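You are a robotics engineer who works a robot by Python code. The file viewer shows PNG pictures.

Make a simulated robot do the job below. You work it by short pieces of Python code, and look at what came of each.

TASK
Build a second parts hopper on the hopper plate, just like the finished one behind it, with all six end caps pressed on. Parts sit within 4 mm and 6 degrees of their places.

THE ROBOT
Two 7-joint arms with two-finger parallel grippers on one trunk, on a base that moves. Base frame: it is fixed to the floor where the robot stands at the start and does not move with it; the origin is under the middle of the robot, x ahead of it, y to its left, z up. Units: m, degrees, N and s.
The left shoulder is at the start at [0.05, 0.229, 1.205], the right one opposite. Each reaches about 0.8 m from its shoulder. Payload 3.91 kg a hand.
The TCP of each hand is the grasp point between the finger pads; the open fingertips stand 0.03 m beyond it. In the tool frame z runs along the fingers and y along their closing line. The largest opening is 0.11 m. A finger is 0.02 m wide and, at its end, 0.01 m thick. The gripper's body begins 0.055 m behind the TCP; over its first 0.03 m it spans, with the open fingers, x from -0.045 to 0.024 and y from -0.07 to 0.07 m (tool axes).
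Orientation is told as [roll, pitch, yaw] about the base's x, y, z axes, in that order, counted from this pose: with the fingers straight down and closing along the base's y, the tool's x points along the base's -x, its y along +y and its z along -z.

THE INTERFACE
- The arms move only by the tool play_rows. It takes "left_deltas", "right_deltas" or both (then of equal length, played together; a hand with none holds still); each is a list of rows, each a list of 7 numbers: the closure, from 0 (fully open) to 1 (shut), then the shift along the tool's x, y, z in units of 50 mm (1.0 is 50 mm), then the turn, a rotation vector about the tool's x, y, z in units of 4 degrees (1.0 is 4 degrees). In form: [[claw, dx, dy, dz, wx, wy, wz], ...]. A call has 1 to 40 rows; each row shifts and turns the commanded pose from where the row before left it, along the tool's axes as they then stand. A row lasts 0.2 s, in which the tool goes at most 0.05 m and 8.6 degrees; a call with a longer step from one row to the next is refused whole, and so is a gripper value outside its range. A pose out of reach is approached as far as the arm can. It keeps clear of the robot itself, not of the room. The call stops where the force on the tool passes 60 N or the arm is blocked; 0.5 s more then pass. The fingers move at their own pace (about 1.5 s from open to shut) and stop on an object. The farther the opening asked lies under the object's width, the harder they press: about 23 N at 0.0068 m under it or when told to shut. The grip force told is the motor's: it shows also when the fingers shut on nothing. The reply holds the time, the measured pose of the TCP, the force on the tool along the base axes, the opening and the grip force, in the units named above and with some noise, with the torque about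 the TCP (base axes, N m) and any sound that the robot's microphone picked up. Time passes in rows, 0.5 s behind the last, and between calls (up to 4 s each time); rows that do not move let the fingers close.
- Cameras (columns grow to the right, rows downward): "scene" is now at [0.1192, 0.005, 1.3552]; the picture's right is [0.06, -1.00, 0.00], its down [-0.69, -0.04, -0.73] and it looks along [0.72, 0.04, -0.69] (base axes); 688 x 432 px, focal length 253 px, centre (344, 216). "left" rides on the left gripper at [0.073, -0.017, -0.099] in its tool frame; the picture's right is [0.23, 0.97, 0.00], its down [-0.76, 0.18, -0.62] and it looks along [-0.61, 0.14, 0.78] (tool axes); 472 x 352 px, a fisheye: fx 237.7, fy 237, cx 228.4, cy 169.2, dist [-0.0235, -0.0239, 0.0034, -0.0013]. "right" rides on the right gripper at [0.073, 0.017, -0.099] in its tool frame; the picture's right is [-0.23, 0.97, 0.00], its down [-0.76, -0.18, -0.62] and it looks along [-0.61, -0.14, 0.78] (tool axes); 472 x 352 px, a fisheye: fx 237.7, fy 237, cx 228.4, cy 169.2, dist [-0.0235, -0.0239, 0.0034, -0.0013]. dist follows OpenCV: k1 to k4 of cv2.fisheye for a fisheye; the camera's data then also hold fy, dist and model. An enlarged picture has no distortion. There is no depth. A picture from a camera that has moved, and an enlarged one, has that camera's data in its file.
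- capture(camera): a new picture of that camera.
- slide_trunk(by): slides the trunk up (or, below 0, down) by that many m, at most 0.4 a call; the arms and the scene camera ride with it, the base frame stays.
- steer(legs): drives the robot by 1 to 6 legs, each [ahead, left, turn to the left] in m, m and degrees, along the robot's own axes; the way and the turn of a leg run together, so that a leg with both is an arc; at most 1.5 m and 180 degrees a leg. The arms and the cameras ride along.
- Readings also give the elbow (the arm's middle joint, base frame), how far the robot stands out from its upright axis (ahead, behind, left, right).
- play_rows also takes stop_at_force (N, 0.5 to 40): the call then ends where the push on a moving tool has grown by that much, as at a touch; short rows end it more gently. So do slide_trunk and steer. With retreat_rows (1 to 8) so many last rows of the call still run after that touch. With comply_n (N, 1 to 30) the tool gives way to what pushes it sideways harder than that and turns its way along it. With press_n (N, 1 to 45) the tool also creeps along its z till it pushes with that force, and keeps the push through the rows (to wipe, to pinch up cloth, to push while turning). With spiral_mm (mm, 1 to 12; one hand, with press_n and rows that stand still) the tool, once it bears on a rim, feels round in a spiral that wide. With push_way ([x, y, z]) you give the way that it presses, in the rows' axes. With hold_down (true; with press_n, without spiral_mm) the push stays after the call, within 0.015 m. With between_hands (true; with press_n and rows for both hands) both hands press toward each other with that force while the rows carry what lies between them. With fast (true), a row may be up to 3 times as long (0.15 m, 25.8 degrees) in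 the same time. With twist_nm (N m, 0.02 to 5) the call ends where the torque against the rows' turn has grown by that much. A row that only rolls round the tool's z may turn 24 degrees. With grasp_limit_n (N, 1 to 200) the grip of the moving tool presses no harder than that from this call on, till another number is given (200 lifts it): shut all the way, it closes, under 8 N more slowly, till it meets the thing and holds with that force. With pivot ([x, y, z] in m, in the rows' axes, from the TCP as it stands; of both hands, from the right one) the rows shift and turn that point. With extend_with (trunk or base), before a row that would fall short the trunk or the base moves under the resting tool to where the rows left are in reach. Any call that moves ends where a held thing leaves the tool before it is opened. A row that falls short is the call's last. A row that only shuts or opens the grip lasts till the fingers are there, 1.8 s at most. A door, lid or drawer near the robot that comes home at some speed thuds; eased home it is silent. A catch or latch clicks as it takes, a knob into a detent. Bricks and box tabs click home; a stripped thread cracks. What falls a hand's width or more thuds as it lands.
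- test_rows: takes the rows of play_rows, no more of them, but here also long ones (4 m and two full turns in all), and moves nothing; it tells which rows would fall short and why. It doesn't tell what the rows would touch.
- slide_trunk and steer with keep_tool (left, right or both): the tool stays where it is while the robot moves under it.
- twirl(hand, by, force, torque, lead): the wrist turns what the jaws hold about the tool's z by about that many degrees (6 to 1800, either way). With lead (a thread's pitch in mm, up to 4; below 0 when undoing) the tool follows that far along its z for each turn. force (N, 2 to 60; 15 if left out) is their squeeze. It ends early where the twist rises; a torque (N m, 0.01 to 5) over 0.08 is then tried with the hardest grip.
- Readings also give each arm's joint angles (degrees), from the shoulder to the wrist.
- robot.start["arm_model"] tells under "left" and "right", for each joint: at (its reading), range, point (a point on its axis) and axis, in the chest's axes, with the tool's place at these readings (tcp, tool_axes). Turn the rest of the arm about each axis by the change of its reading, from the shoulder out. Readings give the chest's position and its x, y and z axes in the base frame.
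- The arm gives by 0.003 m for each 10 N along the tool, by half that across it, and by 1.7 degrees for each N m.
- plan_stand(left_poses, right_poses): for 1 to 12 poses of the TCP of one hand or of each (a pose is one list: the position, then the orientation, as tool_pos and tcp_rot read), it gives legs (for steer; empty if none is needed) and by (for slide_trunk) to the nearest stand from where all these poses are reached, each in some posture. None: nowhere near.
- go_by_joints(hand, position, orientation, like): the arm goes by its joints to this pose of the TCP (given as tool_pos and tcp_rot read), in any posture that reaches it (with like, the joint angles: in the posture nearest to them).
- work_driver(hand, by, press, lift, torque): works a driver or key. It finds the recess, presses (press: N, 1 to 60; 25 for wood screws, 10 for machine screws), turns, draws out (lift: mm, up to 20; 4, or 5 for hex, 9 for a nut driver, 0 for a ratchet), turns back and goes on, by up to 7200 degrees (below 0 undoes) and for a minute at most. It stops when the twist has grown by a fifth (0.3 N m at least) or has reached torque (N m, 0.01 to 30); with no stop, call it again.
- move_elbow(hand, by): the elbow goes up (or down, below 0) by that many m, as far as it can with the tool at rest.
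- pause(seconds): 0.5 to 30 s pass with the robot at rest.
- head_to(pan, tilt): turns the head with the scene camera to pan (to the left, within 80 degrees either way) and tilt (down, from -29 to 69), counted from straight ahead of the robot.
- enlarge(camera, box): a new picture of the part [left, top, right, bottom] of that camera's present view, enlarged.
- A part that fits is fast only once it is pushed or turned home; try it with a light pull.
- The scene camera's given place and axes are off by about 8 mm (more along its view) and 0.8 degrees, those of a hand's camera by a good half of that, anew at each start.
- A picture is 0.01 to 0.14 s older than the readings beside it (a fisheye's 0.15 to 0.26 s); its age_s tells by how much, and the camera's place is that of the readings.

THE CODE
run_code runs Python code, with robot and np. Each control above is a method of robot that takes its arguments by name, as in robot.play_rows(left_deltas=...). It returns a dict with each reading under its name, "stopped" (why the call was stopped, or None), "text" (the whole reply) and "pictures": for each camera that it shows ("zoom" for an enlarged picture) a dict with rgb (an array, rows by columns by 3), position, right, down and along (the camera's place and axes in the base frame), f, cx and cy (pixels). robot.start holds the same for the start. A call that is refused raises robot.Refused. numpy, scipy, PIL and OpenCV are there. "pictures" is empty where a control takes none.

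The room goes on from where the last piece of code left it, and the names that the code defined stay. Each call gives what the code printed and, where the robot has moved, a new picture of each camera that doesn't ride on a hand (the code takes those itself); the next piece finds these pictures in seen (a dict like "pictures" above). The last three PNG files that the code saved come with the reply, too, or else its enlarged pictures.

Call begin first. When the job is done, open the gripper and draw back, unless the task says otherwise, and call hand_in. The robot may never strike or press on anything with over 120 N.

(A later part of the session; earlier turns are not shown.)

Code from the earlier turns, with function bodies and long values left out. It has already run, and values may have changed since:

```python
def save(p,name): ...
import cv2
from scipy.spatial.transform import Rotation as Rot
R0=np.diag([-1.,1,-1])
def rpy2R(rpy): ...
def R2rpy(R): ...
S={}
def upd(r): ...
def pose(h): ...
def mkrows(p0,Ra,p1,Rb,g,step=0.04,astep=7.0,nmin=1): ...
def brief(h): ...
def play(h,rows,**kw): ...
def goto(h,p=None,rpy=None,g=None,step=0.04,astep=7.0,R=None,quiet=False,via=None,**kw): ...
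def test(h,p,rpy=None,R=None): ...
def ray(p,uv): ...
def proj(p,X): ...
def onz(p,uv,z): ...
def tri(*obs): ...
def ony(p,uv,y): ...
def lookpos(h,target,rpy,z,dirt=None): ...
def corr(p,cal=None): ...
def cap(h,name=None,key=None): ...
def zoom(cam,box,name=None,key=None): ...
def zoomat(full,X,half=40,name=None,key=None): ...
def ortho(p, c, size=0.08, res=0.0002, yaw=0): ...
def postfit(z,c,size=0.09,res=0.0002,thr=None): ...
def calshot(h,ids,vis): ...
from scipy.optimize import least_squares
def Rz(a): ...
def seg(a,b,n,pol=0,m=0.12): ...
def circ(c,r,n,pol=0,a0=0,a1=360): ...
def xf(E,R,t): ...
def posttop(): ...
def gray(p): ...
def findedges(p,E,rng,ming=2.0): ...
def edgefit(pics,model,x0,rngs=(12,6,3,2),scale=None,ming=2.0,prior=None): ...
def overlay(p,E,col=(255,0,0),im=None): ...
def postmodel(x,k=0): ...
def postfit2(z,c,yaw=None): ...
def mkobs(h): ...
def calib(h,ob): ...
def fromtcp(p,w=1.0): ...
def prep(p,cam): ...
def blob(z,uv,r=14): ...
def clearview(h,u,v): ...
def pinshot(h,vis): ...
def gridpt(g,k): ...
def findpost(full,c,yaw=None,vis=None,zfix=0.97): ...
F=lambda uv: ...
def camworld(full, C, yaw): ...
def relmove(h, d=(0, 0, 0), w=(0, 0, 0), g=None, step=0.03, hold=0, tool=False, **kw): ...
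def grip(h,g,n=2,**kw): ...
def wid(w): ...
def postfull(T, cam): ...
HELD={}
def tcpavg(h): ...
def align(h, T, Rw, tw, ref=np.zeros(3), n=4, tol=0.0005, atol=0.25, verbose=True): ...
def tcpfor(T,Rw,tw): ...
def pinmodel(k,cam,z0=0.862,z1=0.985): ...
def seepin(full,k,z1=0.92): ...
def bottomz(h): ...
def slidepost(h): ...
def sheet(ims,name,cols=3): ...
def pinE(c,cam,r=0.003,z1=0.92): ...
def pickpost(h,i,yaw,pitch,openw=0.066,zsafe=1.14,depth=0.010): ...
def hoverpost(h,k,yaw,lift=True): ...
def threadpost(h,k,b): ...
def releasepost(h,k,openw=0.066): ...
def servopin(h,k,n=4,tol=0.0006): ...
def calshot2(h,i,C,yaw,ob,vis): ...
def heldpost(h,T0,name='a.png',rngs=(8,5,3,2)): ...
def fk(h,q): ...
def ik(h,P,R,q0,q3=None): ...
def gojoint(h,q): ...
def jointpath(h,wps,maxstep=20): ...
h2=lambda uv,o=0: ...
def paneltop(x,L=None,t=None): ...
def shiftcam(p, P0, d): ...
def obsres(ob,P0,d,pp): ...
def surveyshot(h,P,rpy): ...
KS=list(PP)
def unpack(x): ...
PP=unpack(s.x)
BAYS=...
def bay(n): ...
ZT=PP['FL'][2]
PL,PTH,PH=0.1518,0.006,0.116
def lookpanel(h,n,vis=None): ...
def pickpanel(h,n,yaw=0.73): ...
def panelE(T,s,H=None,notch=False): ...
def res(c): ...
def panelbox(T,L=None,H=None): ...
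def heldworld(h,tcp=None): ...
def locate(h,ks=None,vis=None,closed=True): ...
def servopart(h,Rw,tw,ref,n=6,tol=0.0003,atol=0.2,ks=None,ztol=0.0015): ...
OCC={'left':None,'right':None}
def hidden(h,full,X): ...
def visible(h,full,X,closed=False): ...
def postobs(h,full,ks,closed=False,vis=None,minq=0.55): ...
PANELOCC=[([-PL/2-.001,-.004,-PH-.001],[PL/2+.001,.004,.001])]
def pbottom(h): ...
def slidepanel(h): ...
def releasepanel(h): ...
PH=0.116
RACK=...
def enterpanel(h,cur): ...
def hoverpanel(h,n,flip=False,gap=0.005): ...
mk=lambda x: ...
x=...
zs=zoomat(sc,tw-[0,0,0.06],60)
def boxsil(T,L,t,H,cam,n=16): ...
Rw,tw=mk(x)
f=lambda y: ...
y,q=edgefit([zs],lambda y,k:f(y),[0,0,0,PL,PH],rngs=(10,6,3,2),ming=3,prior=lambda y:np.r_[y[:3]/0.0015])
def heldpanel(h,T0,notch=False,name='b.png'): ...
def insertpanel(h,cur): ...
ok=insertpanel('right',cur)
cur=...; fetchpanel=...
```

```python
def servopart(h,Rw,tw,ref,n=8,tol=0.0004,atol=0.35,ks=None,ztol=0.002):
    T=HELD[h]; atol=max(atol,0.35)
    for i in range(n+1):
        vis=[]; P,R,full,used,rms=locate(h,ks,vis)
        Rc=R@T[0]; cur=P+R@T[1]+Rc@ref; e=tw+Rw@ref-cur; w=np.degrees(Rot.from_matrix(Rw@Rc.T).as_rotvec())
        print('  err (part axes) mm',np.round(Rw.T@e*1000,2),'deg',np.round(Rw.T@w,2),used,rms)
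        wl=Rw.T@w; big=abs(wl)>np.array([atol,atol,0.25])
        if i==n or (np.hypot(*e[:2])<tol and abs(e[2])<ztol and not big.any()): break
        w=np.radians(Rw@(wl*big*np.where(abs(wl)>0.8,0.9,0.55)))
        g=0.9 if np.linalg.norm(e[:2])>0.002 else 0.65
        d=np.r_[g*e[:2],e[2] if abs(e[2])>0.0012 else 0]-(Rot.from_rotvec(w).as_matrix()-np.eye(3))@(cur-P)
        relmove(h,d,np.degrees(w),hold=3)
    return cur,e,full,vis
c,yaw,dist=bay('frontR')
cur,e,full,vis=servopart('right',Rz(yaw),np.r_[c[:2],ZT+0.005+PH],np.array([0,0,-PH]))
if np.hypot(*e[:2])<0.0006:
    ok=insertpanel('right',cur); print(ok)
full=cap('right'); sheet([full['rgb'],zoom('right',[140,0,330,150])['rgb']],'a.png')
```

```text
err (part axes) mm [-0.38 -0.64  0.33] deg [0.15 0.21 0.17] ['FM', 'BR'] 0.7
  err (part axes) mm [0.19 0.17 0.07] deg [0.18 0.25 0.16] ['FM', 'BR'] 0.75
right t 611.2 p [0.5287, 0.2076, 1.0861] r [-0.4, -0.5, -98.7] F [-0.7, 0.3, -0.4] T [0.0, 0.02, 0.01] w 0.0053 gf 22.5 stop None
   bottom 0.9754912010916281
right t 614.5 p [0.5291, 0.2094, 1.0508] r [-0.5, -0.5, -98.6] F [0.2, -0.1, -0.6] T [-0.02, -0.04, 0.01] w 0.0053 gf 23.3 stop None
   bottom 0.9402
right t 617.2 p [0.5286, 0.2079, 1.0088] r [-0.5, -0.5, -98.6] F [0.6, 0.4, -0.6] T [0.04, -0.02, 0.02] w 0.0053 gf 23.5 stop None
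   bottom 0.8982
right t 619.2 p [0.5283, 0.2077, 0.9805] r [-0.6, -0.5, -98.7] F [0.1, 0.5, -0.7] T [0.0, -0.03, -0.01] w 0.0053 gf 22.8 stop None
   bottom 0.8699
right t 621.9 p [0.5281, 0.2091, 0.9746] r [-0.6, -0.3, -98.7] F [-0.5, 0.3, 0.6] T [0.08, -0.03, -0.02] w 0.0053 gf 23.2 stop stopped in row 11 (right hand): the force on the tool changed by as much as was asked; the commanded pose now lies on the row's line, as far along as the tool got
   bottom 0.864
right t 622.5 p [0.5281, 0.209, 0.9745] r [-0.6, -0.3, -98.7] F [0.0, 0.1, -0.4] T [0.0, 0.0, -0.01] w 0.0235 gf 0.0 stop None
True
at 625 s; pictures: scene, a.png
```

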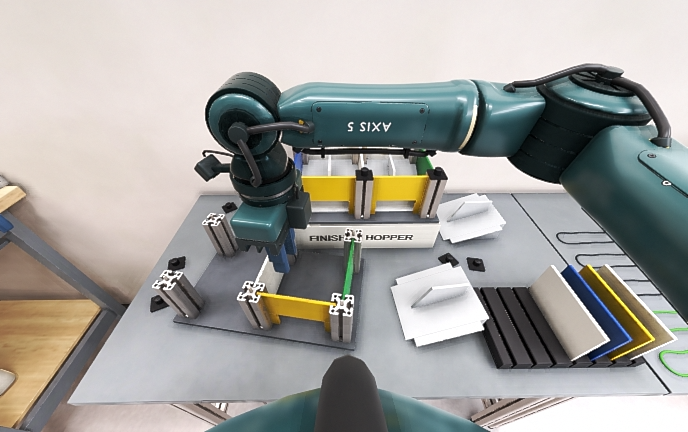

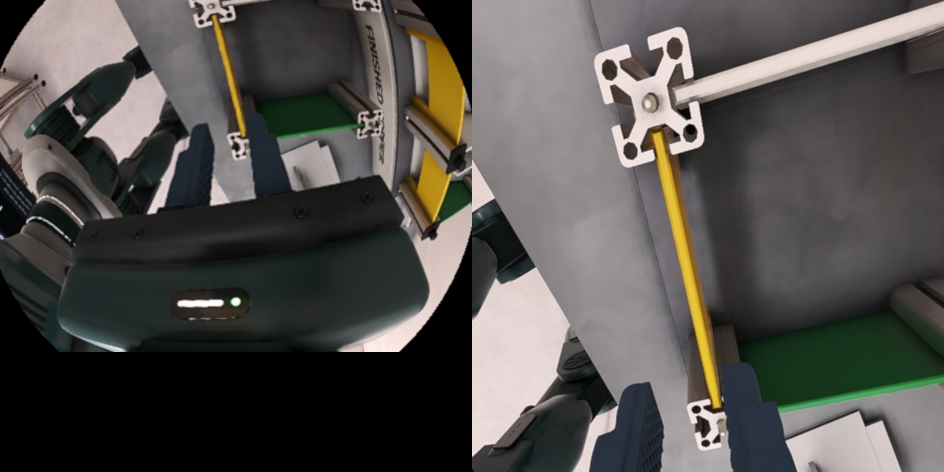

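```python
fetchpanel('white2')
goto('right',[0.56,0.0,1.145],[0,0,-50],step=0.03,astep=5,quiet=True)
goto('right',[0.62,0.15,1.145],[0,0,-98],step=0.03,astep=5,quiet=True); relmove('right',hold=2)
HELD['right']=heldpanel('right',HELD['right'])
cur,e=hoverpanel('right','backR')
```

```text
panel white2 [ 0.5342 -0.3151  0.1531] {'inl': 0.85, 'med': 0.12}
  e [ -0.7923  -0.4891 -46.4602]
right t 635.6 p [0.534, -0.3171, 0.9657] r [0.1, 0.3, 1.0] F [-0.5, -0.9, 0.1] T [-0.01, 0.01, -0.02] w 0.0215 gf 0.1 stop None
right t 636.4 p [0.5339, -0.3172, 0.9656] r [0.1, 0.3, 1.0] F [-0.5, 0.6, 0.1] T [-0.04, 0.01, 0.01] w 0.0056 gf 23.1 stop None
right t 636.9 p [0.5339, -0.3172, 0.9656] r [0.1, 0.3, 1.0] F [-0.6, -1.0, -0.3] T [-0.03, 0.02, 0.0] w 0.0055 gf 22.8 stop None
  top centre in tool [-0.1717  1.2394 -6.1071] tool tilt [0.0966 0.3416 0.9659]
right t 638.8 p [0.5343, -0.3166, 0.9994] r [0.1, 0.3, 1.0] F [-0.6, 0.7, -0.7] T [0.0, 0.02, -0.02] w 0.0055 gf 23.2 stop None
right t 640.6 p [0.5336, -0.3151, 1.1259] r [0.1, 0.3, 1.0] F [-0.5, 0.2, -1.3] T [0.0, -0.01, 0.01] w 0.0055 gf 22.9 stop None
held: top in tool mm [-1.1527  0.0059 -6.1071] bottom [ -1.5879   0.3732 109.8915] rot in tool deg [ 0.1817 -0.2147 -0.1619] {'inl': 1.0, 'med': 0.03}
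[0.6965 0.1833 1.0973] [ -0.1814   0.215  -98.5526] every row is in reach
  err (part axes) mm [ -0.86   0.55 -13.91] deg [ 0.03 -0.08  0.23] ['FM', 'FR', 'BM'] 0.8
  err (part axes) mm [-0.42  0.58 -0.21] deg [0.07 0.01 0.24] ['FM', 'FR', 'BM'] 1.16
  err (part axes) mm [ -0.43   0.56 -15.21] deg [0.07 0.   0.24] ['FM', 'FR', 'BM'] 1.12
  err (part axes) mm [ 0.36 -0.37  0.12] deg [ 0.06 -0.05  0.26] ['FM', 'FR', 'BM'] 1.06
  err (part axes) mm [0.29 0.58 0.44] deg [ 0.07 -0.04  0.23] ['FM', 'FR', 'BM'] 1.02
  err (part axes) mm [ 0.27  0.51 -0.26] deg [ 0.03 -0.05  0.23] ['FM', 'FR', 'BM'] 0.88
  err (part axes) mm [-0.55 -0.68  0.15] deg [ 0.05 -0.1   0.25] ['FM', 'FR', 'BM'] 0.79
  err (part axes) mm [ 0.18  0.39 -0.42] deg [ 0.05 -0.06  0.25] ['FM', 'FR', 'BM'] 0.84
  err (part axes) mm [0.15 0.29 0.01] deg [ 0.04 -0.06  0.25] ['FM', 'FR', 'BM'] 0.88
at 655 s; pictures: scene, b.png, a.png
```

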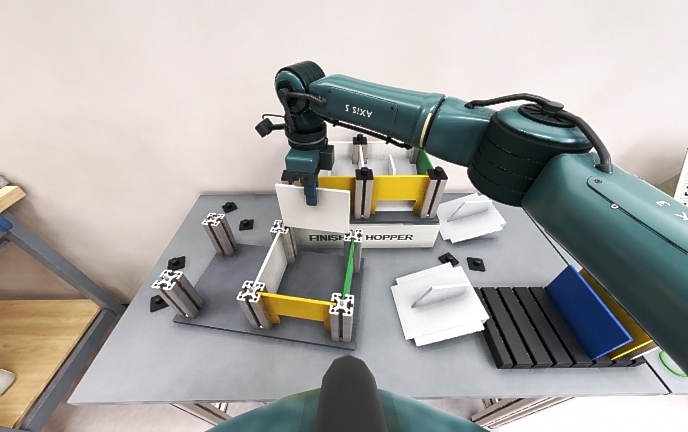

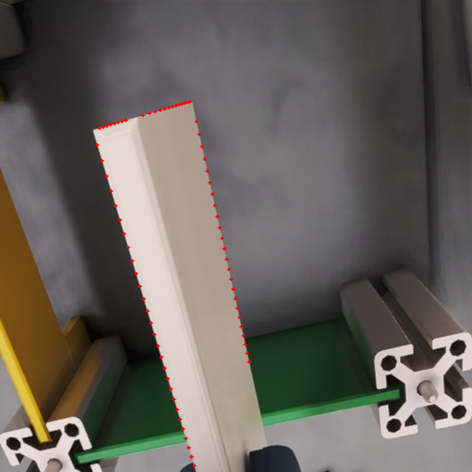

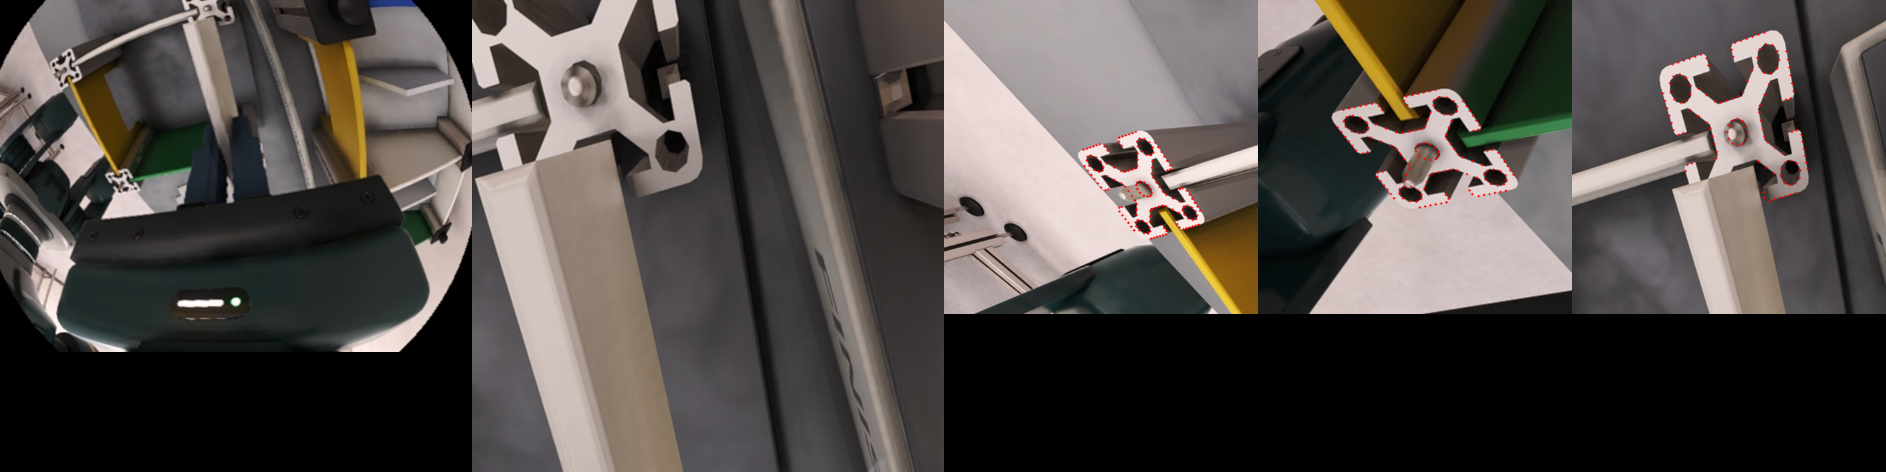

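```python
ok=insertpanel('right',cur); print(ok)
full=cap('right'); sheet([full['rgb'],zoom('right',[140,0,330,150])['rgb']],'a.png')
if ok:
    goto('right',[0.58,0.05,1.15],[0,0,-50],quiet=True); goto('right',[0.54,-0.15,1.15],[0,0,0],quiet=True)
    upd(robot.head_to(pan=55,tilt=35)); print(S['left_elbow'],S['left_tool_pos'],S['stands out'])
```

```text
right t 659.3 p [0.6966, 0.1833, 1.0853] r [-0.2, 0.2, -98.9] F [-0.7, 0.5, -1.0] T [0.01, -0.02, -0.01] w 0.0055 gf 22.6 stop None
   bottom 0.9754030262772291
right t 662.1 p [0.6974, 0.1844, 1.0488] r [-0.2, 0.2, -98.9] F [0.3, 0.2, -1.1] T [0.0, 0.03, -0.01] w 0.0055 gf 23.0 stop None
   bottom 0.9389
right t 664.4 p [0.6974, 0.1838, 1.0099] r [-0.3, 0.2, -98.9] F [0.7, -0.7, 0.0] T [-0.04, -0.01, -0.06] w 0.0055 gf 22.8 stop None
   bottom 0.9
right t 666.6 p [0.6989, 0.1847, 0.9769] r [-0.3, 0.2, -98.9] F [0.4, 0.1, -2.2] T [0.02, 0.01, 0.02] w 0.0055 gf 23.0 stop None
   bottom 0.867
right t 668.8 p [0.6979, 0.1843, 0.9733] r [-0.2, 0.3, -98.9] F [0.0, -0.1, -0.4] T [0.03, 0.0, 0.04] w 0.0055 gf 22.8 stop stopped in row 9 (right hand): the force on the tool changed by as much as was asked; the commanded pose now lies on the row's line, as far along as the tool got
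   bottom 0.8634
right t 669.6 p [0.6979, 0.1842, 0.9733] r [-0.2, 0.3, -98.8] F [0.5, 0.0, 0.8] T [-0.03, 0.01, -0.01] w 0.0235 gf 0.0 stop None
True
[0.2064, 0.6606, 1.2718] [0.4492, 0.5472, 1.2214] [0.421, 0.295, 0.599, 0.567]
at 678 s; pictures: scene, a.png
```

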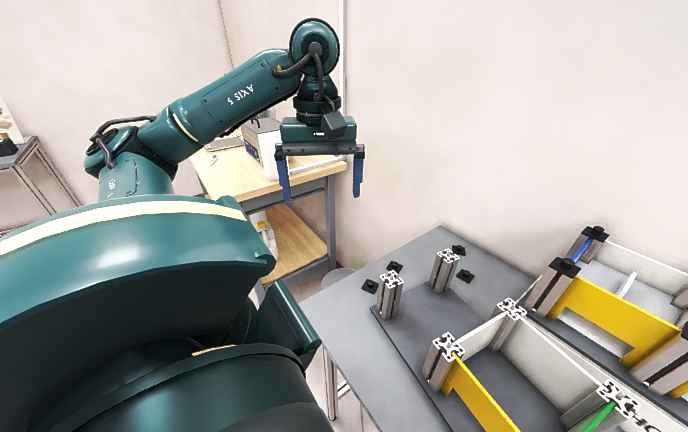

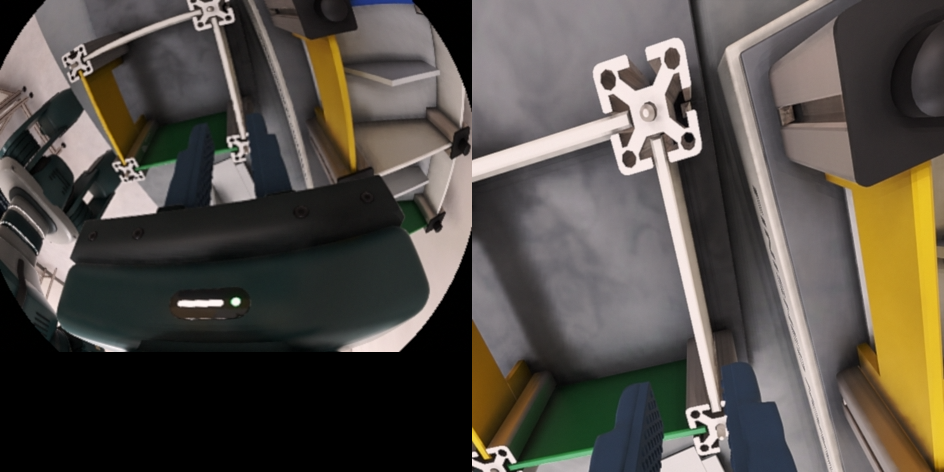

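```python
sc=cap('scene'); print('bench',onz(sc,(240,200),0.9),onz(sc,(347,158),0.9),onz(sc,(240,200),1.0))
upd(robot.head_to(pan=0,tilt=43.5))
def driveto(x,y):
    c=S['chest position']; r=upd(robot.steer(legs=[[float(x-c[0]),float(y-c[1]),-float(np.degrees(np.arctan2(S['chest axes'][0][1],S['chest axes'][0][0])))]])); print('drive',S['chest position'],S['robot x, y, heading'],r['stopped']); assert not r['stopped']
fetchpanel('blue')
goto('right',[0.58,0.0,1.15],[0,0,-8],step=0.03,quiet=True)
driveto(0.175,0.32)
goto('right',[0.635,0.36,1.145],[0,0,-8],step=0.03,quiet=True); relmove('right',hold=2)
HELD['right']=heldpanel('right',HELD['right'])
cur,e=hoverpanel('right','left')
```

```text
bench [0.4134 1.1452 0.9   ] [1.0163 1.2595 0.9   ] [0.383  0.9648 1.    ]
  panel blue [ 0.5335 -0.3544  0.1543] {'inl': 0.91, 'med': 0.15}
  e [  0.5266  -1.0656 -47.024 ]
right t 687.4 p [0.5331, -0.3546, 0.9642] r [-0.1, 0.2, 0.8] F [-0.2, 0.4, 0.2] T [0.0, 0.0, -0.02] w 0.0222 gf 0.1 stop None
right t 688.2 p [0.5322, -0.3545, 0.9652] r [-0.1, 0.2, 0.8] F [-0.3, 0.0, -0.4] T [0.03, 0.03, 0.0] w 0.0058 gf 23.3 stop None
right t 688.7 p [0.5322, -0.3545, 0.9653] r [0.0, 0.2, 0.8] F [0.1, -1.0, 0.4] T [0.08, -0.01, 0.02] w 0.0054 gf 23.1 stop None
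  top centre in tool [-0.8836  0.506  -6.2101] tool tilt [0.0133 0.181  0.8154]
right t 690.5 p [0.5337, -0.3552, 1.0005] r [-0.1, 0.2, 0.8] F [0.4, -1.0, 0.4] T [0.01, -0.01, 0.0] w 0.0054 gf 22.9 stop None
right t 692.0 p [0.5339, -0.3554, 1.1262] r [-0.1, 0.2, 0.8] F [0.9, -0.3, -0.6] T [-0.02, 0.03, 0.0] w 0.0054 gf 22.6 stop None
drive [0.1735, 0.3199, 1.2761] [0.1748, 0.3179, -0.1] None
held: top in tool mm [-1.6367 -0.2558 -6.2107] bottom [ -2.3473   0.2212 109.7861] rot in tool deg [ 0.2362 -0.3506 -0.1994] {'inl': 0.95, 'med': 0.04}
[0.6483 0.4468 1.0972] [-0.2356  0.351  -8.42  ] every row is in reach
  err (part axes) mm [ -0.79   2.02 -15.26] deg [-0.15 -0.    0.08] ['FL', 'FM', 'BM', 'BR'] 0.74
  err (part axes) mm [ 0.15 -0.31 -0.88] deg [-0.18  0.05  0.09] ['FL', 'FM', 'BM', 'BR'] 0.79
  err (part axes) mm [  0.15  -0.31 -15.88] deg [-0.18  0.04  0.09] ['FL', 'FM', 'BM', 'BR'] 0.77
  err (part axes) mm [-0.02 -0.47  0.63] deg [-0.13 -0.03  0.07] ['FL', 'FM', 'BM', 'BR'] 0.87
  err (part axes) mm [-0.11 -0.52  0.82] deg [-0.16 -0.03  0.08] ['FL', 'FM', 'BM', 'BR'] 0.78
  err (part axes) mm [0.73 0.76 0.19] deg [-0.19  0.01  0.1 ] ['FL', 'FM', 'BM', 'BR'] 0.71
  err (part axes) mm [-0.21 -0.55  0.42] deg [-0.18  0.01  0.08] ['FL', 'FM', 'BM', 'BR'] 0.62
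  err (part axes) mm [-0.32 -0.47  0.46] deg [-0.17 -0.01  0.09] ['FL', 'FM', 'BM', 'BR'] 0.71
  err (part axes) mm [0.17 0.13 0.91] deg [-0.17 -0.01  0.11] ['FL', 'FM', 'BM', 'BR'] 0.69
at 709 s; pictures: scene, b.png, a.png
```

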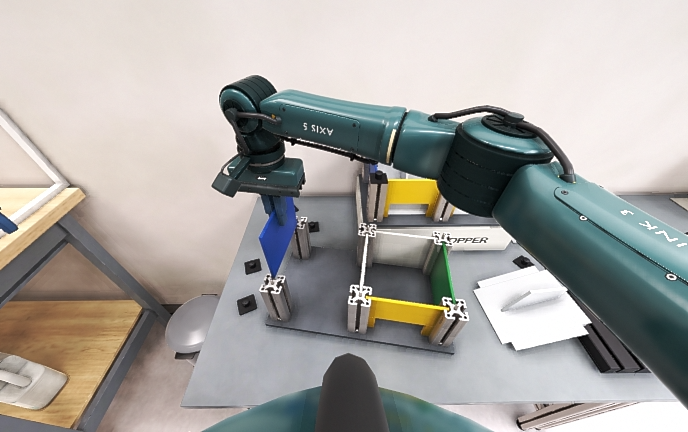

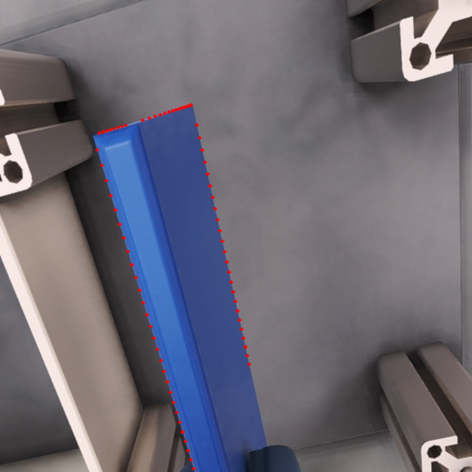

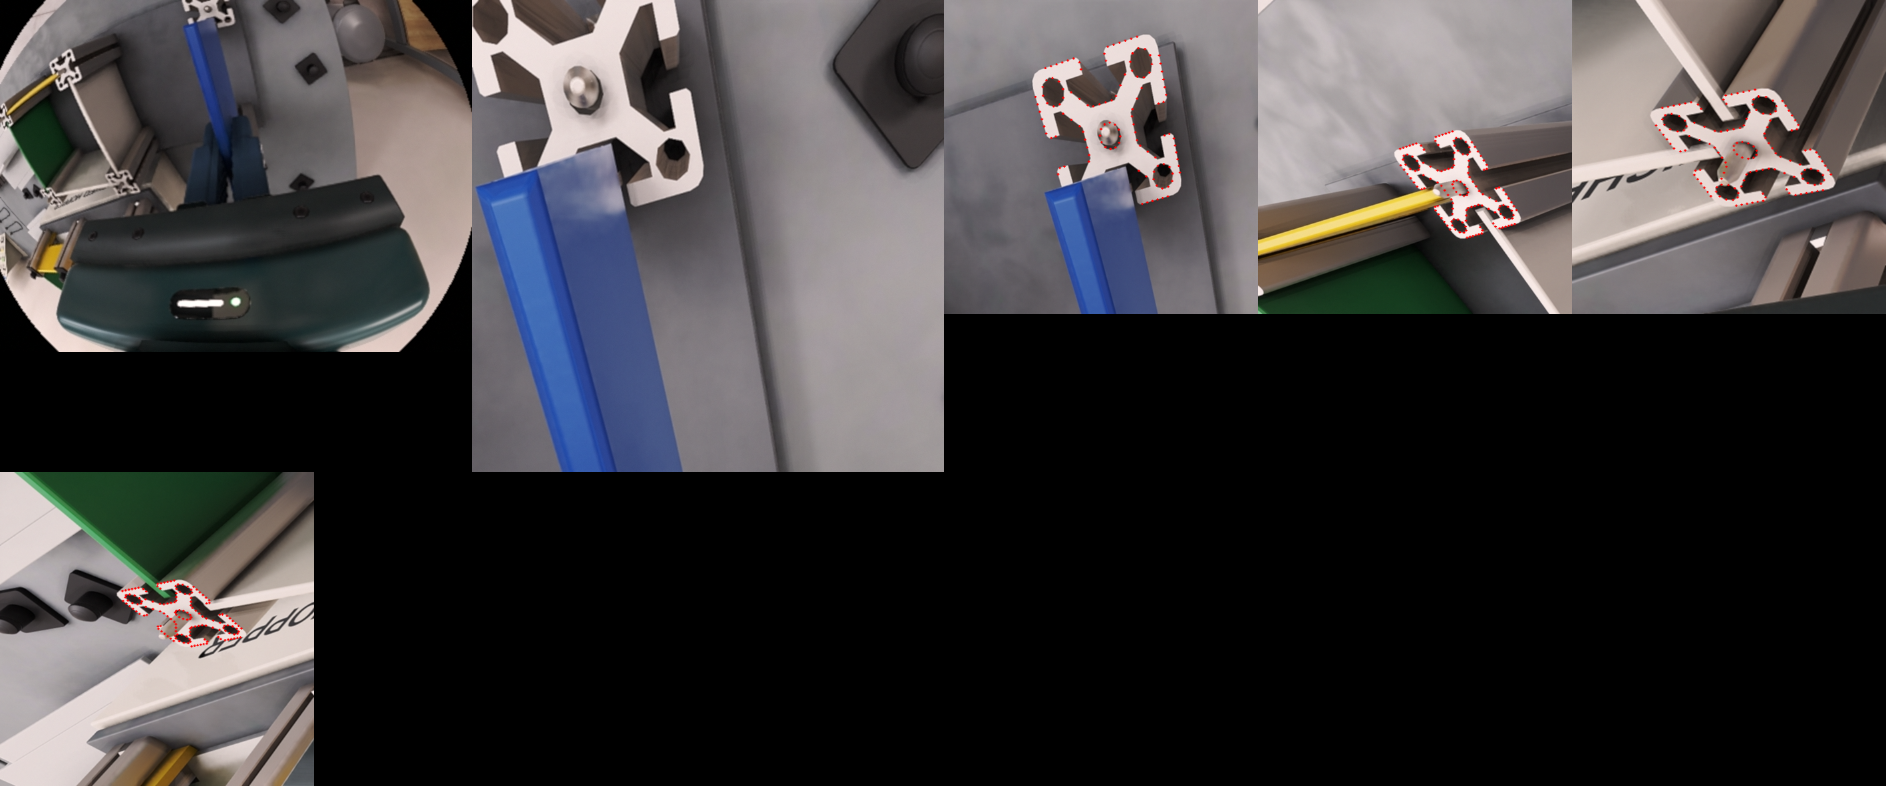

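```python
ok=insertpanel('right',cur); print(ok)
full=cap('right'); sheet([full['rgb'],zoom('right',[140,0,330,150])['rgb']],'c.png')
assert ok
goto('right',[0.56,0.10,1.16],[0,0,0],quiet=True)
driveto(0.17,0.10)
fetchpanel('yellow2')
goto('right',[0.56,0.0,1.15],[0,0,-50],step=0.03,astep=5,quiet=True)
driveto(0.175,0.32)
goto('right',[0.62,0.34,1.145],[0,0,-98],step=0.03,astep=5,quiet=True); relmove('right',hold=2)
HELD['right']=heldpanel('right',HELD['right'],notch=True)
cur,e=hoverpanel('right','frontL')
```

```text
right t 712.7 p [0.6483, 0.4462, 1.086] r [-0.2, 0.4, -8.5] F [0.4, -0.2, -0.4] T [0.0, 0.0, 0.03] w 0.0054 gf 23.4 stop None
   bottom 0.976200083748979
right t 715.8 p [0.6486, 0.4471, 1.0475] r [-0.2, 0.4, -8.5] F [-0.1, 0.8, -0.5] T [0.0, 0.0, 0.01] w 0.0054 gf 23.2 stop None
   bottom 0.9377
right t 718.1 p [0.6463, 0.4461, 1.0093] r [-0.2, 0.4, -8.5] F [-0.1, -0.5, -1.5] T [0.02, 0.0, 0.01] w 0.0054 gf 23.1 stop None
   bottom 0.8995
right t 720.1 p [0.6474, 0.4467, 0.9792] r [-0.2, 0.4, -8.5] F [0.6, -0.8, -1.2] T [-0.03, -0.01, -0.02] w 0.0054 gf 22.3 stop None
   bottom 0.8694
right t 722.9 p [0.6466, 0.4464, 0.9725] r [-0.1, 0.3, -8.7] F [-0.8, -0.3, -0.2] T [-0.02, -0.08, -0.01] w 0.0054 gf 22.9 stop stopped in row 11 (right hand): the force on the tool changed by as much as was asked; the commanded pose now lies on the row's line, as far along as the tool got
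   bottom 0.8627
right t 723.6 p [0.6476, 0.4474, 0.9729] r [-0.1, 0.3, -8.7] F [0.2, 0.8, -1.0] T [-0.01, 0.03, 0.02] w 0.0237 gf 0.0 stop None
True
drive [0.1705, 0.1004, 1.2758] [0.1732, 0.1011, 0.3] None
  panel yellow2 [ 80.9278   0.6311 848.3476] {'inl': 0.12, 'med': 0.07}
Traceback (most recent call last):
  File "code78", line 7, in <module>
    fetchpanel('yellow2')
    ~~~~~~~~~~^^^^^^^^^^^
  File "code73", line 12, in fetchpanel
    T,im=pickpanel(h,n); HELD[h]=T; OCC[h]=PANELOCC
         ~~~~~~~~~^^^^^
  File "code63", line 6, in pickpanel
    print('  panel',n,x,q); assert np.linalg.norm(x[:2]-c[:2])<0.003
                                   ^^^^^^^^^^^^^^^^^^^^^^^^^^^^^^^^^
AssertionError
at 736 s; pictures: scene, c.png
```

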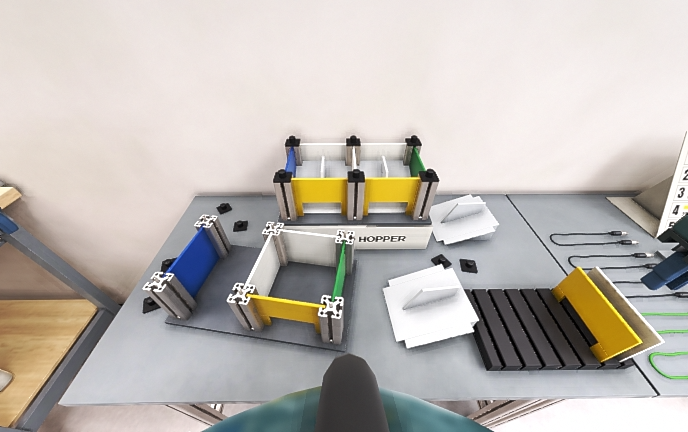

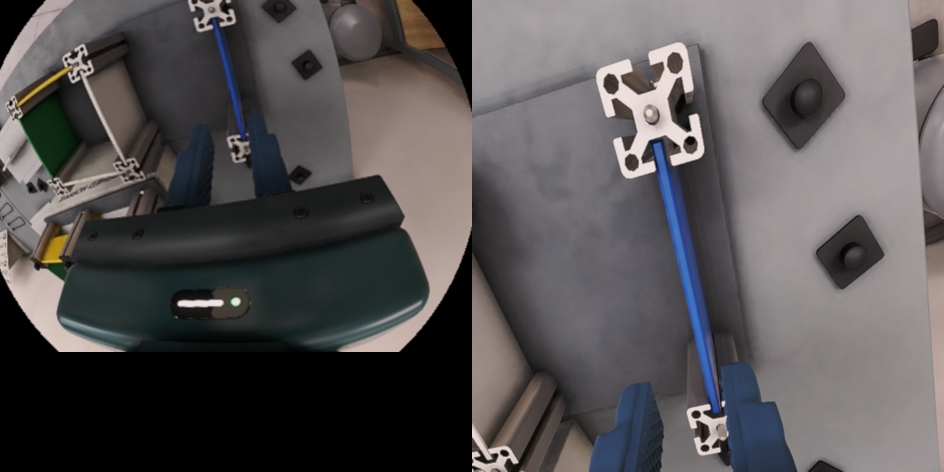

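```python
brief('right'); print(S['right_joint angles'])
full=cap('right'); c=RACK['yellow2']; z=zoomat(full,c,78)
sheet([full['rgb'],overlay(z,paneltop([c[0],c[1],c[2],0.73],PL,PTH))],'a.png')
```

```text
right t 735.5 p [0.5144, -0.3907, 1.0924] r [0.0, -0.4, 0.6] F [0.5, 0.2, -1.0] T [0.02, 0.0, 0.0] w 0.0216 gf 0.1 stop None
[76.0, 94.8, -75.8, 107.9, -88.9, 89.7, -167.5]
at 736 s; pictures: a.png
```

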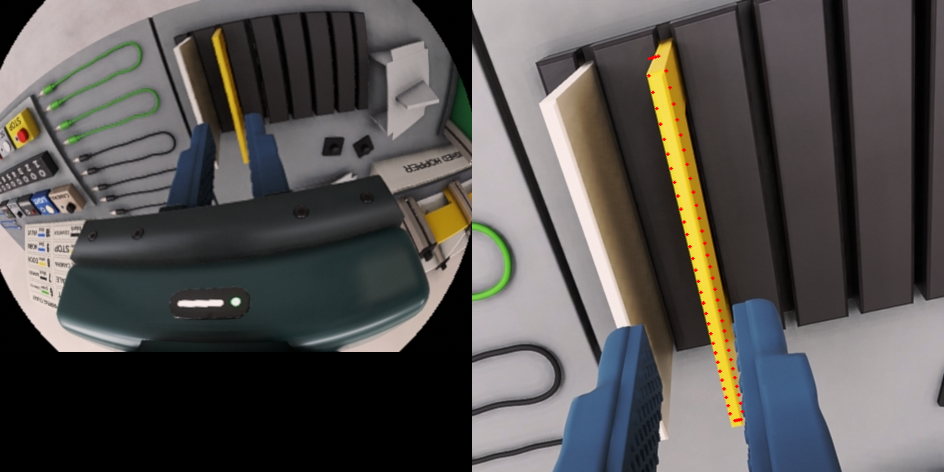

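```python
RACK['yellow2']=np.array([0.5358,-0.391,0.9712]); RACK['white3']=np.array([0.5363,-0.4286,0.9712])
def pickpanel(h,n,yaw=0.73):
    goto(h,RACK[n]+[-0.02,0,0.12],[0,0,yaw],g=wid(0.022),quiet=True); relmove(h,hold=2)
    full=cap(h); c=RACK[n]; z=zoomat(full,c,78)
    x,q=edgefit([z],lambda x,k:paneltop([x[0],x[1],c[2],0.73],PL,PTH),[c[0],c[1]],rngs=(8,4,3,2),ming=3,prior=lambda x:(x-c[:2])/0.003)
    print('  panel',n,x,q,S[h+'_joint angles']); assert np.linalg.norm(x[:2]-c[:2])<0.003
    C=np.array([x[0],x[1],c[2]]); im=overlay(z,paneltop([x[0],x[1],c[2],0.73],PL,PTH))
    P,Rt=full['tcp']; w=np.degrees(Rot.from_matrix(rpy2R([0,0,yaw])@Rt.T).as_rotvec())
    relmove(h,C+[0,0,0.04]-P,w if np.linalg.norm(w)>0.3 else (0,0,0),step=0.02,hold=2)
    P,Rt=cap(h)['tcp']; e=C-[0,0,0.006]-P; print('  e',e*1000); assert np.hypot(*e[:2])<0.004
    relmove(h,[e[0],e[1],0],hold=1)
    r=relmove(h,[0,0,e[2]],step=0.005,stop_at_force=4); brief(h); assert not r['stopped']
    grip(h,1.0,1); upd(robot.pause(seconds=0.5)); brief(h)
    P,Rt=cap(h)['tcp']; t=Rt.T@(C-P); print('  top centre in tool',t*1000,'tool tilt',R2rpy(Rt))
    r=relmove(h,[0,0,0.035],step=0.005,stop_at_force=8); brief(h); assert not r['stopped']
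    relmove(h,[0,0,0.125],step=0.025,hold=2); brief(h)
    t[1]=0.0
    return (R0.T.copy(),t),im
goto('right',[0.54,-0.2,1.15],[0,0,0],quiet=True)
driveto(0.17,0.02)
fetchpanel('yellow2')
goto('right',[0.56,-0.08,1.15],[0,0,-50],step=0.03,astep=5,quiet=True)
driveto(0.175,0.32)
goto('right',[0.62,0.34,1.145],[0,0,-98],step=0.03,astep=5,quiet=True); relmove('right',hold=2)
HELD['right']=heldpanel('right',HELD['right'],notch=True)
cur,e=hoverpanel('right','frontL')
```

```text
drive [0.1713, 0.0202, 1.2759] [0.1727, 0.0196, -0.0] None
  panel yellow2 [ 0.5359 -0.3924] {'inl': 0.85, 'med': 0.09} [73.5, 88.8, -72.8, 117.9, -89.9, 91.1, -152.1]
  e [  0.4187  -0.8406 -46.5857]
right t 747.8 p [0.535, -0.3933, 0.9659] r [-0.1, -0.1, 0.7] F [0.9, -0.7, -0.4] T [-0.01, 0.0, 0.01] w 0.0216 gf 0.1 stop None
right t 748.6 p [0.535, -0.393, 0.9659] r [0.0, -0.2, 0.8] F [-0.9, -0.1, 0.0] T [0.05, -0.05, 0.01] w 0.0057 gf 22.9 stop None
right t 749.1 p [0.535, -0.393, 0.9659] r [0.1, -0.2, 0.8] F [-0.3, 0.2, 0.9] T [0.06, 0.0, 0.03] w 0.0056 gf 23.3 stop None
  top centre in tool [-0.9684  0.854  -5.5541] tool tilt [ 0.0711 -0.1382  0.7551]
right t 750.9 p [0.5355, -0.3943, 1.0014] r [-0.1, -0.2, 0.6] F [0.0, 0.1, -1.2] T [0.04, -0.01, -0.01] w 0.0056 gf 22.5 stop None
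right t 752.4 p [0.5362, -0.3933, 1.1275] r [0.0, -0.1, 0.6] F [-0.1, -0.4, -1.1] T [0.01, -0.02, -0.02] w 0.0056 gf 22.8 stop None
drive [0.1772, 0.3196, 1.2753] [0.1724, 0.3202, -0.3] None
held: top in tool mm [ 0.1788 -0.1094 -5.5547] bottom [  0.639    0.2976 110.4436] rot in tool deg [ 0.2007  0.2276 -0.1948] {'inl': 1.0, 'med': 0.05}
[0.5537 0.375  1.0979] [ -0.2011  -0.2273 -98.2068] every row is in reach
  err (part axes) mm [  0.45   0.81 -16.21] deg [ 0.08 -0.25  0.15] ['FL', 'BM'] 0.31
  err (part axes) mm [-0.61  0.52  0.29] deg [0.05 0.11 0.14] ['FL', 'BM'] 0.37
  err (part axes) mm [ -0.6    0.53 -14.71] deg [0.05 0.12 0.14] ['FL', 'BM'] 0.35
  err (part axes) mm [-0.96  0.33 -0.39] deg [-0.02  0.16  0.12] ['FL', 'BM'] 0.36
  err (part axes) mm [-0.02  0.21  0.23] deg [-0.01  0.2   0.15] ['FL', 'BM'] 0.35
at 768 s; pictures: scene, b.png, a.png
```

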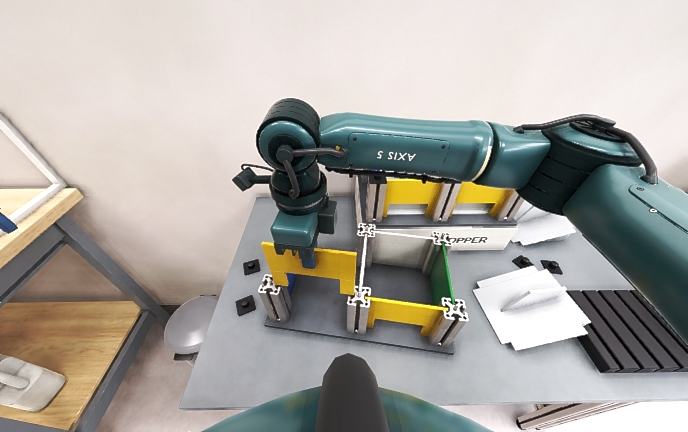

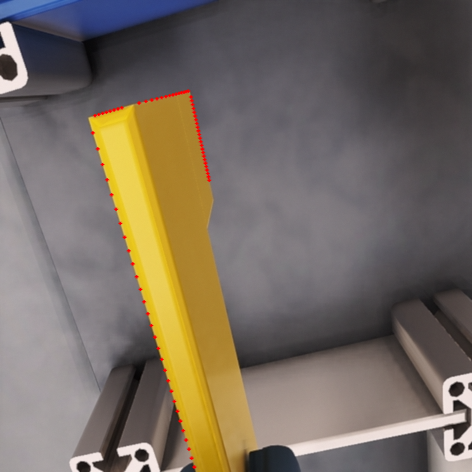

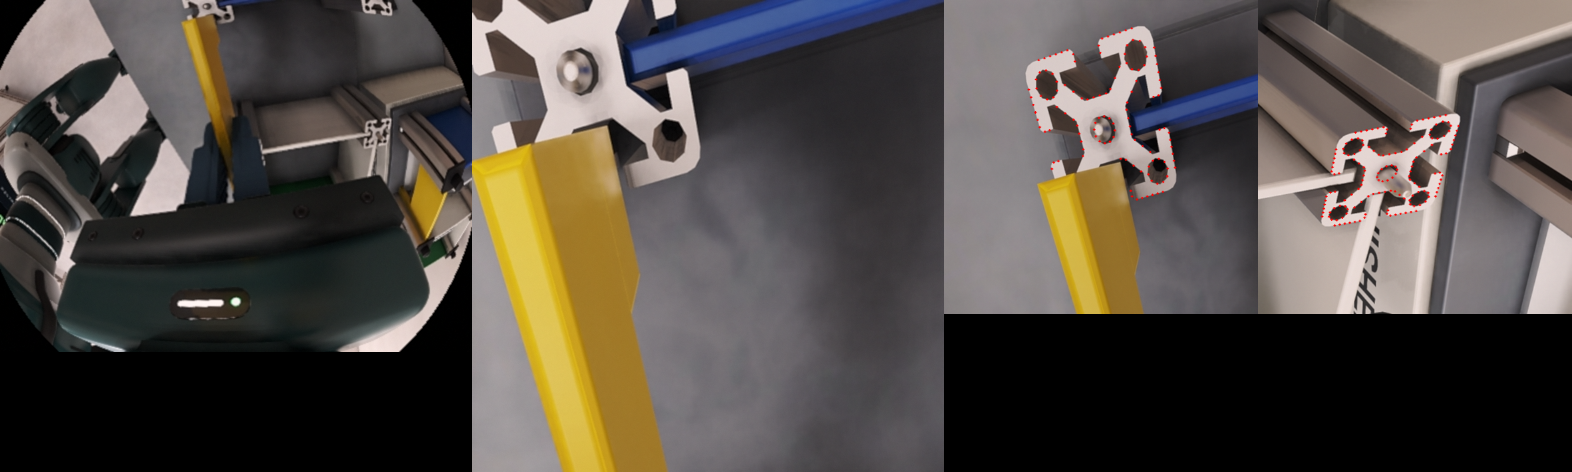

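```python
ok=insertpanel('right',cur); print(ok)
assert ok
SV=[]; vis=[]
surveyshot('right',[0.70,0.37,1.17],[0,0,-98])
surveyshot('right',[0.66,0.36,1.17],[0,0,-8])
surveyshot('right',[0.62,0.25,1.2],[0,0,-8])
surveyshot('right',[0.62,0.24,1.2],[0,0,-98])
def resurvey():
    global PP
    old={k:v.copy() for k,v in PP.items()}
    def res(x):
        pp=unpack(x); return np.concatenate([obsres(ob,P0,x[19+6*j:25+6*j],pp) for j,(P0,ob) in enumerate(SV)]+[np.r_[(pp[k][:3]-old[k][:3])/0.0007,(pp[k][3]-old[k][3])/0.5] for k in KS])
    x0=np.r_[ZT,np.concatenate([PP[k][[0,1,3]] for k in KS]),np.zeros(6*len(SV))]
    s=least_squares(res,x0,x_scale='jac'); PP=unpack(s.x); print('rms',s.fun.std())
    for k in KS: print(k,PP[k],(PP[k][:2]-old[k][:2])*1000)
    for n in BAYS: print(n,bay(n))
resurvey(); sheet(vis,'a.png',6)
```

```text
right t 772.2 p [0.5542, 0.3751, 1.085] r [-0.3, -0.3, -98.4] F [0.1, 0.8, -1.3] T [0.0, 0.01, -0.02] w 0.0056 gf 23.1 stop None
   bottom 0.9745544786137837
right t 775.1 p [0.5551, 0.3764, 1.05] r [-0.3, -0.3, -98.4] F [-0.6, -0.8, -0.9] T [0.0, 0.0, 0.0] w 0.0056 gf 23.0 stop None
   bottom 0.9396
right t 777.5 p [0.554, 0.3754, 1.0103] r [-0.3, -0.3, -98.4] F [0.4, -0.2, -1.2] T [-0.04, -0.02, 0.01] w 0.0056 gf 22.6 stop None
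   bottom 0.8999
right t 779.5 p [0.5534, 0.3749, 0.9781] r [-0.4, -0.3, -98.4] F [0.3, 0.2, -0.2] T [0.03, 0.0, 0.02] w 0.0056 gf 22.7 stop None
   bottom 0.8677
right t 782.0 p [0.5534, 0.3754, 0.9741] r [-0.2, -0.2, -98.4] F [-0.9, -0.1, 0.2] T [0.08, -0.01, 0.0] w 0.0056 gf 22.9 stop stopped in row 10 (right hand): the force on the tool changed by as much as was asked; the commanded pose now lies on the row's line, as far along as the tool got
   bottom 0.8637
right t 782.6 p [0.5534, 0.3754, 0.974] r [-0.2, -0.2, -98.4] F [1.4, -0.5, -0.1] T [0.0, 0.04, -0.01] w 0.0234 gf 0.1 stop None
True
right [0.7, 0.37, 1.17] [0, 0, -98] every row is in reach
[('FL', array([ 0.7,  0.8, -0.8])), ('BL', array([ 0.7,  0.5, -0.4])), ('BM', array([ 0.5,  0.5, -0.5]))]
right [0.66, 0.36, 1.17] [0, 0, -8] every row is in reach
[('FM', array([-0.8,  0.9, -0.2])), ('FR', array([-1.5,  1.1, -0.1])), ('BR', array([-1. ,  0.5, -0.5]))]
right [0.62, 0.25, 1.2] [0, 0, -8] every row is in reach
[('FL', array([-0.3,  1.4, -0.6])), ('FM', array([-0.6,  1.5,  0. ])), ('FR', array([-1.3,  1.8,  0.1])), ('BL', array([-0.2,  1.3, -0.9])), ('BM', array([-0.6,  1.1, -0.5]))]
right [0.62, 0.24, 1.2] [0, 0, -98] every row is in reach
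[('FM', array([-0.1,  0.3, -0.1])), ('FR', array([-0.9,  0.5, -0.6])), ('BM', array([-0.2,  0.3, -0.8]))]
rms 0.28317970001837767
FL [ 0.5661  0.4593  0.9822 -8.256 ] [0.126  0.2749]
FM [ 0.5412  0.2919  0.9822 -8.5932] [-0.043   0.4648]
FR [ 0.5154  0.1235  0.9822 -7.7369] [-0.6612  0.6284]
BL [ 0.7339  0.4339  0.9822 -8.2959] [-0.0099  0.2731]
BM [ 0.7092  0.2669  0.9822 -8.4445] [-0.0078  0.3144]
BR [ 0.6832  0.0979  0.9822 -8.3065] [-0.2132  0.1441]
right (array([0.5993, 0.1107, 0.9822]), np.float64(-8.686144978059055), np.float64(0.16973806537095257))
mid (array([0.6252, 0.2794, 0.9822]), np.float64(-8.459225617194452), np.float64(0.1699228626915894))
left (array([0.65  , 0.4466, 0.9822]), np.float64(-8.626127920207018), np.float64(0.1696796029833214))
backR (array([0.6962, 0.1824, 0.9822]), np.float64(-98.77354165959841), np.float64(0.1710209376297873))
backL (array([0.7215, 0.3504, 0.9822]), np.float64(-98.3852233996783), np.float64(0.16881422052095635))
frontR (array([0.5283, 0.2077, 0.9822]), np.float64(-98.71217940000084), np.float64(0.1703477802199283))
frontL (array([0.5536, 0.3756, 0.9822]), np.float64(-98.46800474247974), np.float64(0.16930835678979167))
at 797 s; pictures: scene, a.png
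```

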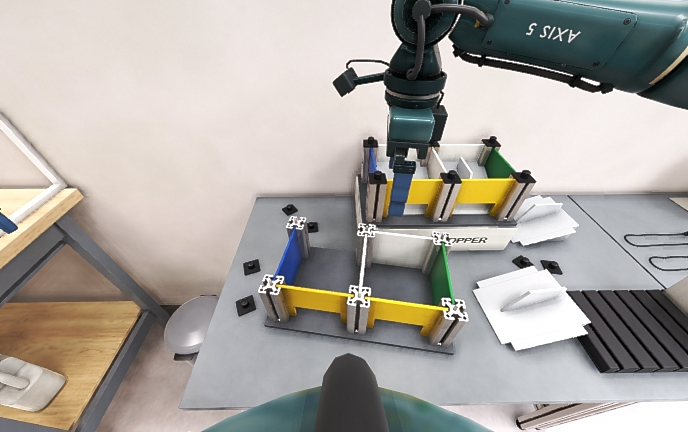

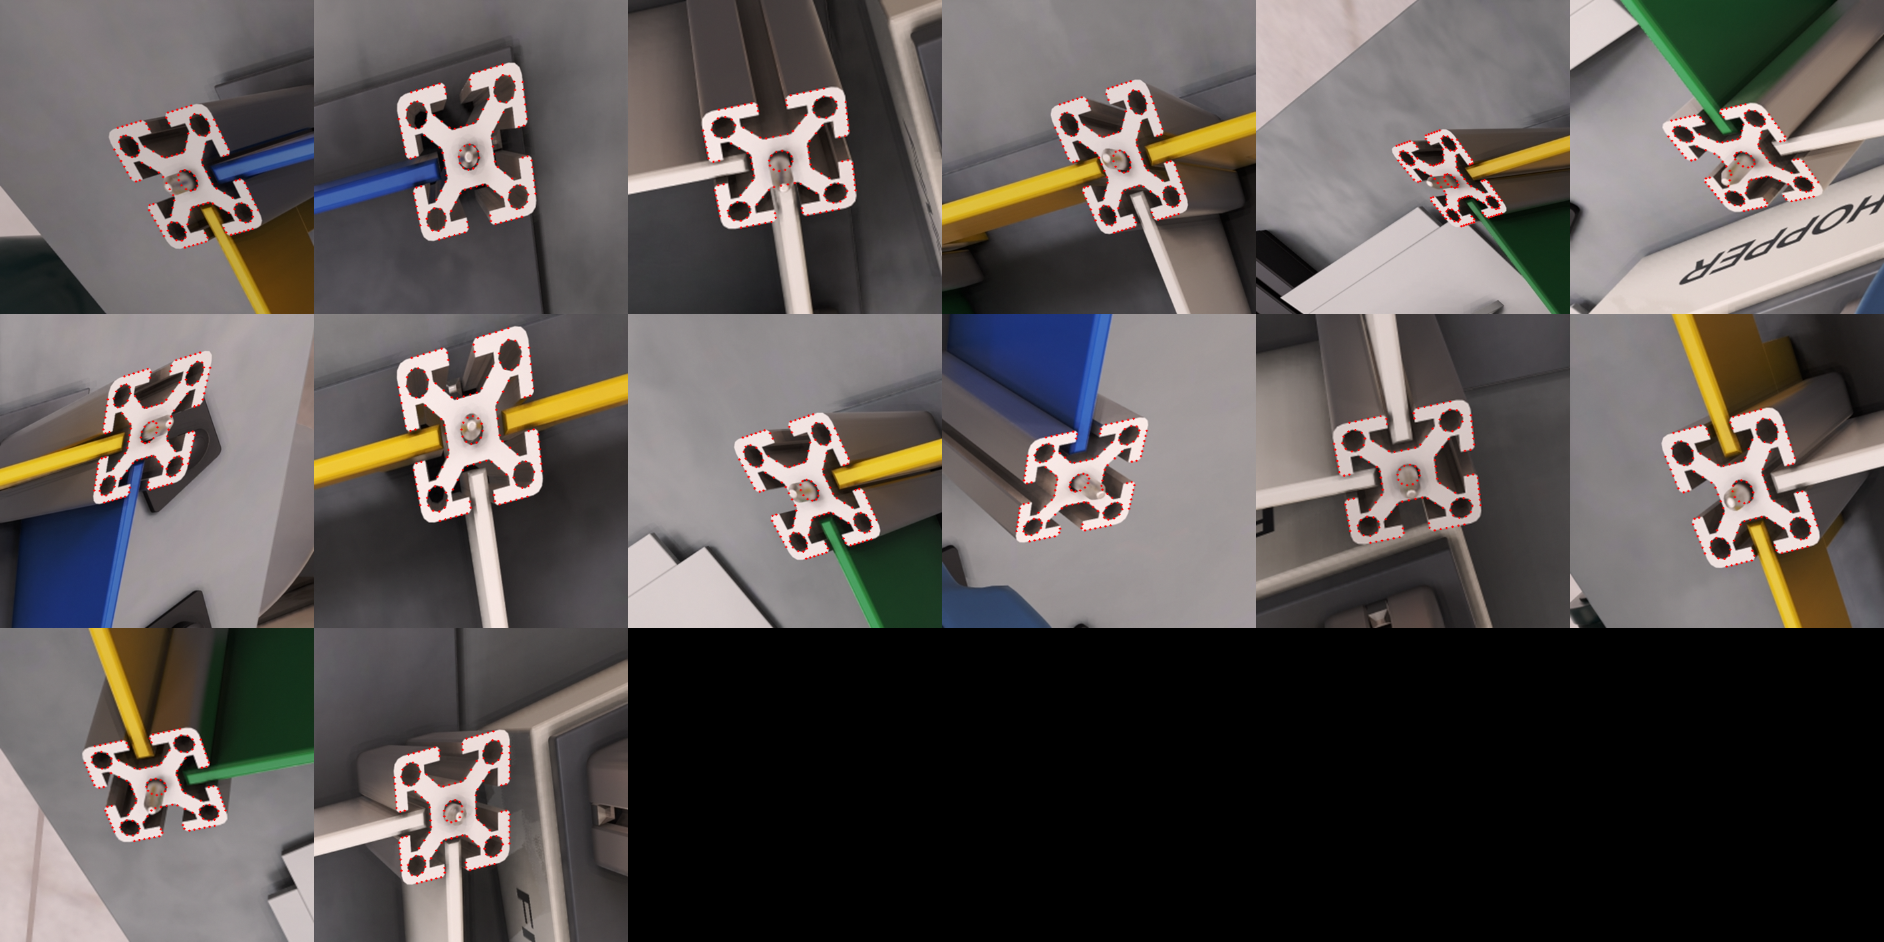

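```python
goto('right',[0.56,0.10,1.16],[0,0,0],quiet=True)
driveto(0.17,0.0)
fetchpanel('white3')
goto('right',[0.56,-0.10,1.15],[0,0,-50],step=0.03,astep=5,quiet=True)
driveto(0.19,0.32)
goto('right',[0.64,0.34,1.145],[0,0,-98],step=0.03,astep=5,quiet=True); relmove('right',hold=2)
HELD['right']=heldpanel('right',HELD['right'])
cur,e=hoverpanel('right','backL')
c,yaw,dist=bay('backL')
if abs((Rz(yaw).T@e)[0])>0.00015:
    cur,e,full,vis=servopart('right',Rz(yaw),np.r_[c[:2],ZT+0.005+PH],np.array([0,0,-PH]),tol=0.00025)
zoom('right',[195,0,265,50],'c.png');
```

```text
drive [0.1705, -0.0002, 1.2724] [0.1717, -0.0032, -0.3] None
  panel white3 [ 0.536  -0.4299] {'inl': 0.9, 'med': 0.09} [87.8, 90.7, -86.5, 115.8, -89.5, 91.1, -155.6]
  e [ -0.2896   0.8395 -45.3583]
right t 812.1 p [0.536, -0.4287, 0.967] r [0.0, -0.1, 0.9] F [-0.1, -0.3, -0.1] T [0.01, -0.01, 0.01] w 0.0214 gf 0.1 stop None
right t 812.9 p [0.536, -0.4292, 0.9669] r [-0.2, -0.1, 1.1] F [0.0, -0.1, -0.1] T [-0.11, -0.03, -0.06] w 0.0058 gf 23.4 stop None
right t 813.4 p [0.536, -0.4291, 0.9669] r [-0.2, -0.1, 1.1] F [1.2, -2.1, 0.3] T [-0.11, -0.02, -0.03] w 0.0055 gf 23.3 stop None
  top centre in tool [-0.2273 -1.109  -5.475 ] tool tilt [-0.2089 -0.0404  1.1079]
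right t 815.5 p [0.5354, -0.4287, 1.0025] r [0.0, 0.0, 1.3] F [0.6, 0.0, -1.4] T [0.04, 0.0, 0.03] w 0.0055 gf 23.1 stop None
right t 817.1 p [0.5359, -0.4295, 1.1274] r [0.0, 0.0, 1.3] F [-1.0, 0.1, -1.8] T [0.02, 0.0, 0.02] w 0.0055 gf 22.7 stop None
drive [0.1894, 0.3211, 1.2728] [0.1879, 0.3213, -0.4] None
held: top in tool mm [-0.4841 -0.0635 -5.4749] bottom [ -0.223    0.3557 110.524 ] rot in tool deg [ 0.2069  0.1293 -0.1623] {'inl': 1.0, 'med': 0.04}
[0.7217 0.3508 1.0979] [ -0.207   -0.129  -98.2227] every row is in reach
  err (part axes) mm [  1.15  -1.08 -15.1 ] deg [-0.19  0.03 -0.23] ['FL', 'FM', 'BL'] 0.44
  err (part axes) mm [-0.56 -0.44 -0.23] deg [-0.2   0.02 -0.17] ['FL', 'FM', 'BL'] 0.55
  err (part axes) mm [ -0.57  -0.43 -15.22] deg [-0.19  0.02 -0.17] ['FL', 'FM', 'BL'] 0.55
  err (part axes) mm [-0.18  0.3   0.59] deg [-0.21  0.04 -0.24] ['FL', 'FM', 'BL'] 0.44
  err (part axes) mm [-0.18  0.29  0.61] deg [-0.21  0.03 -0.24] ['FL', 'FM', 'BL'] 0.43
  err (part axes) mm [-0.06  0.02  0.57] deg [-0.21  0.04 -0.22] ['FL', 'FM', 'BL'] 0.31
at 832 s; pictures: scene, b.png, a.png, c.png
```

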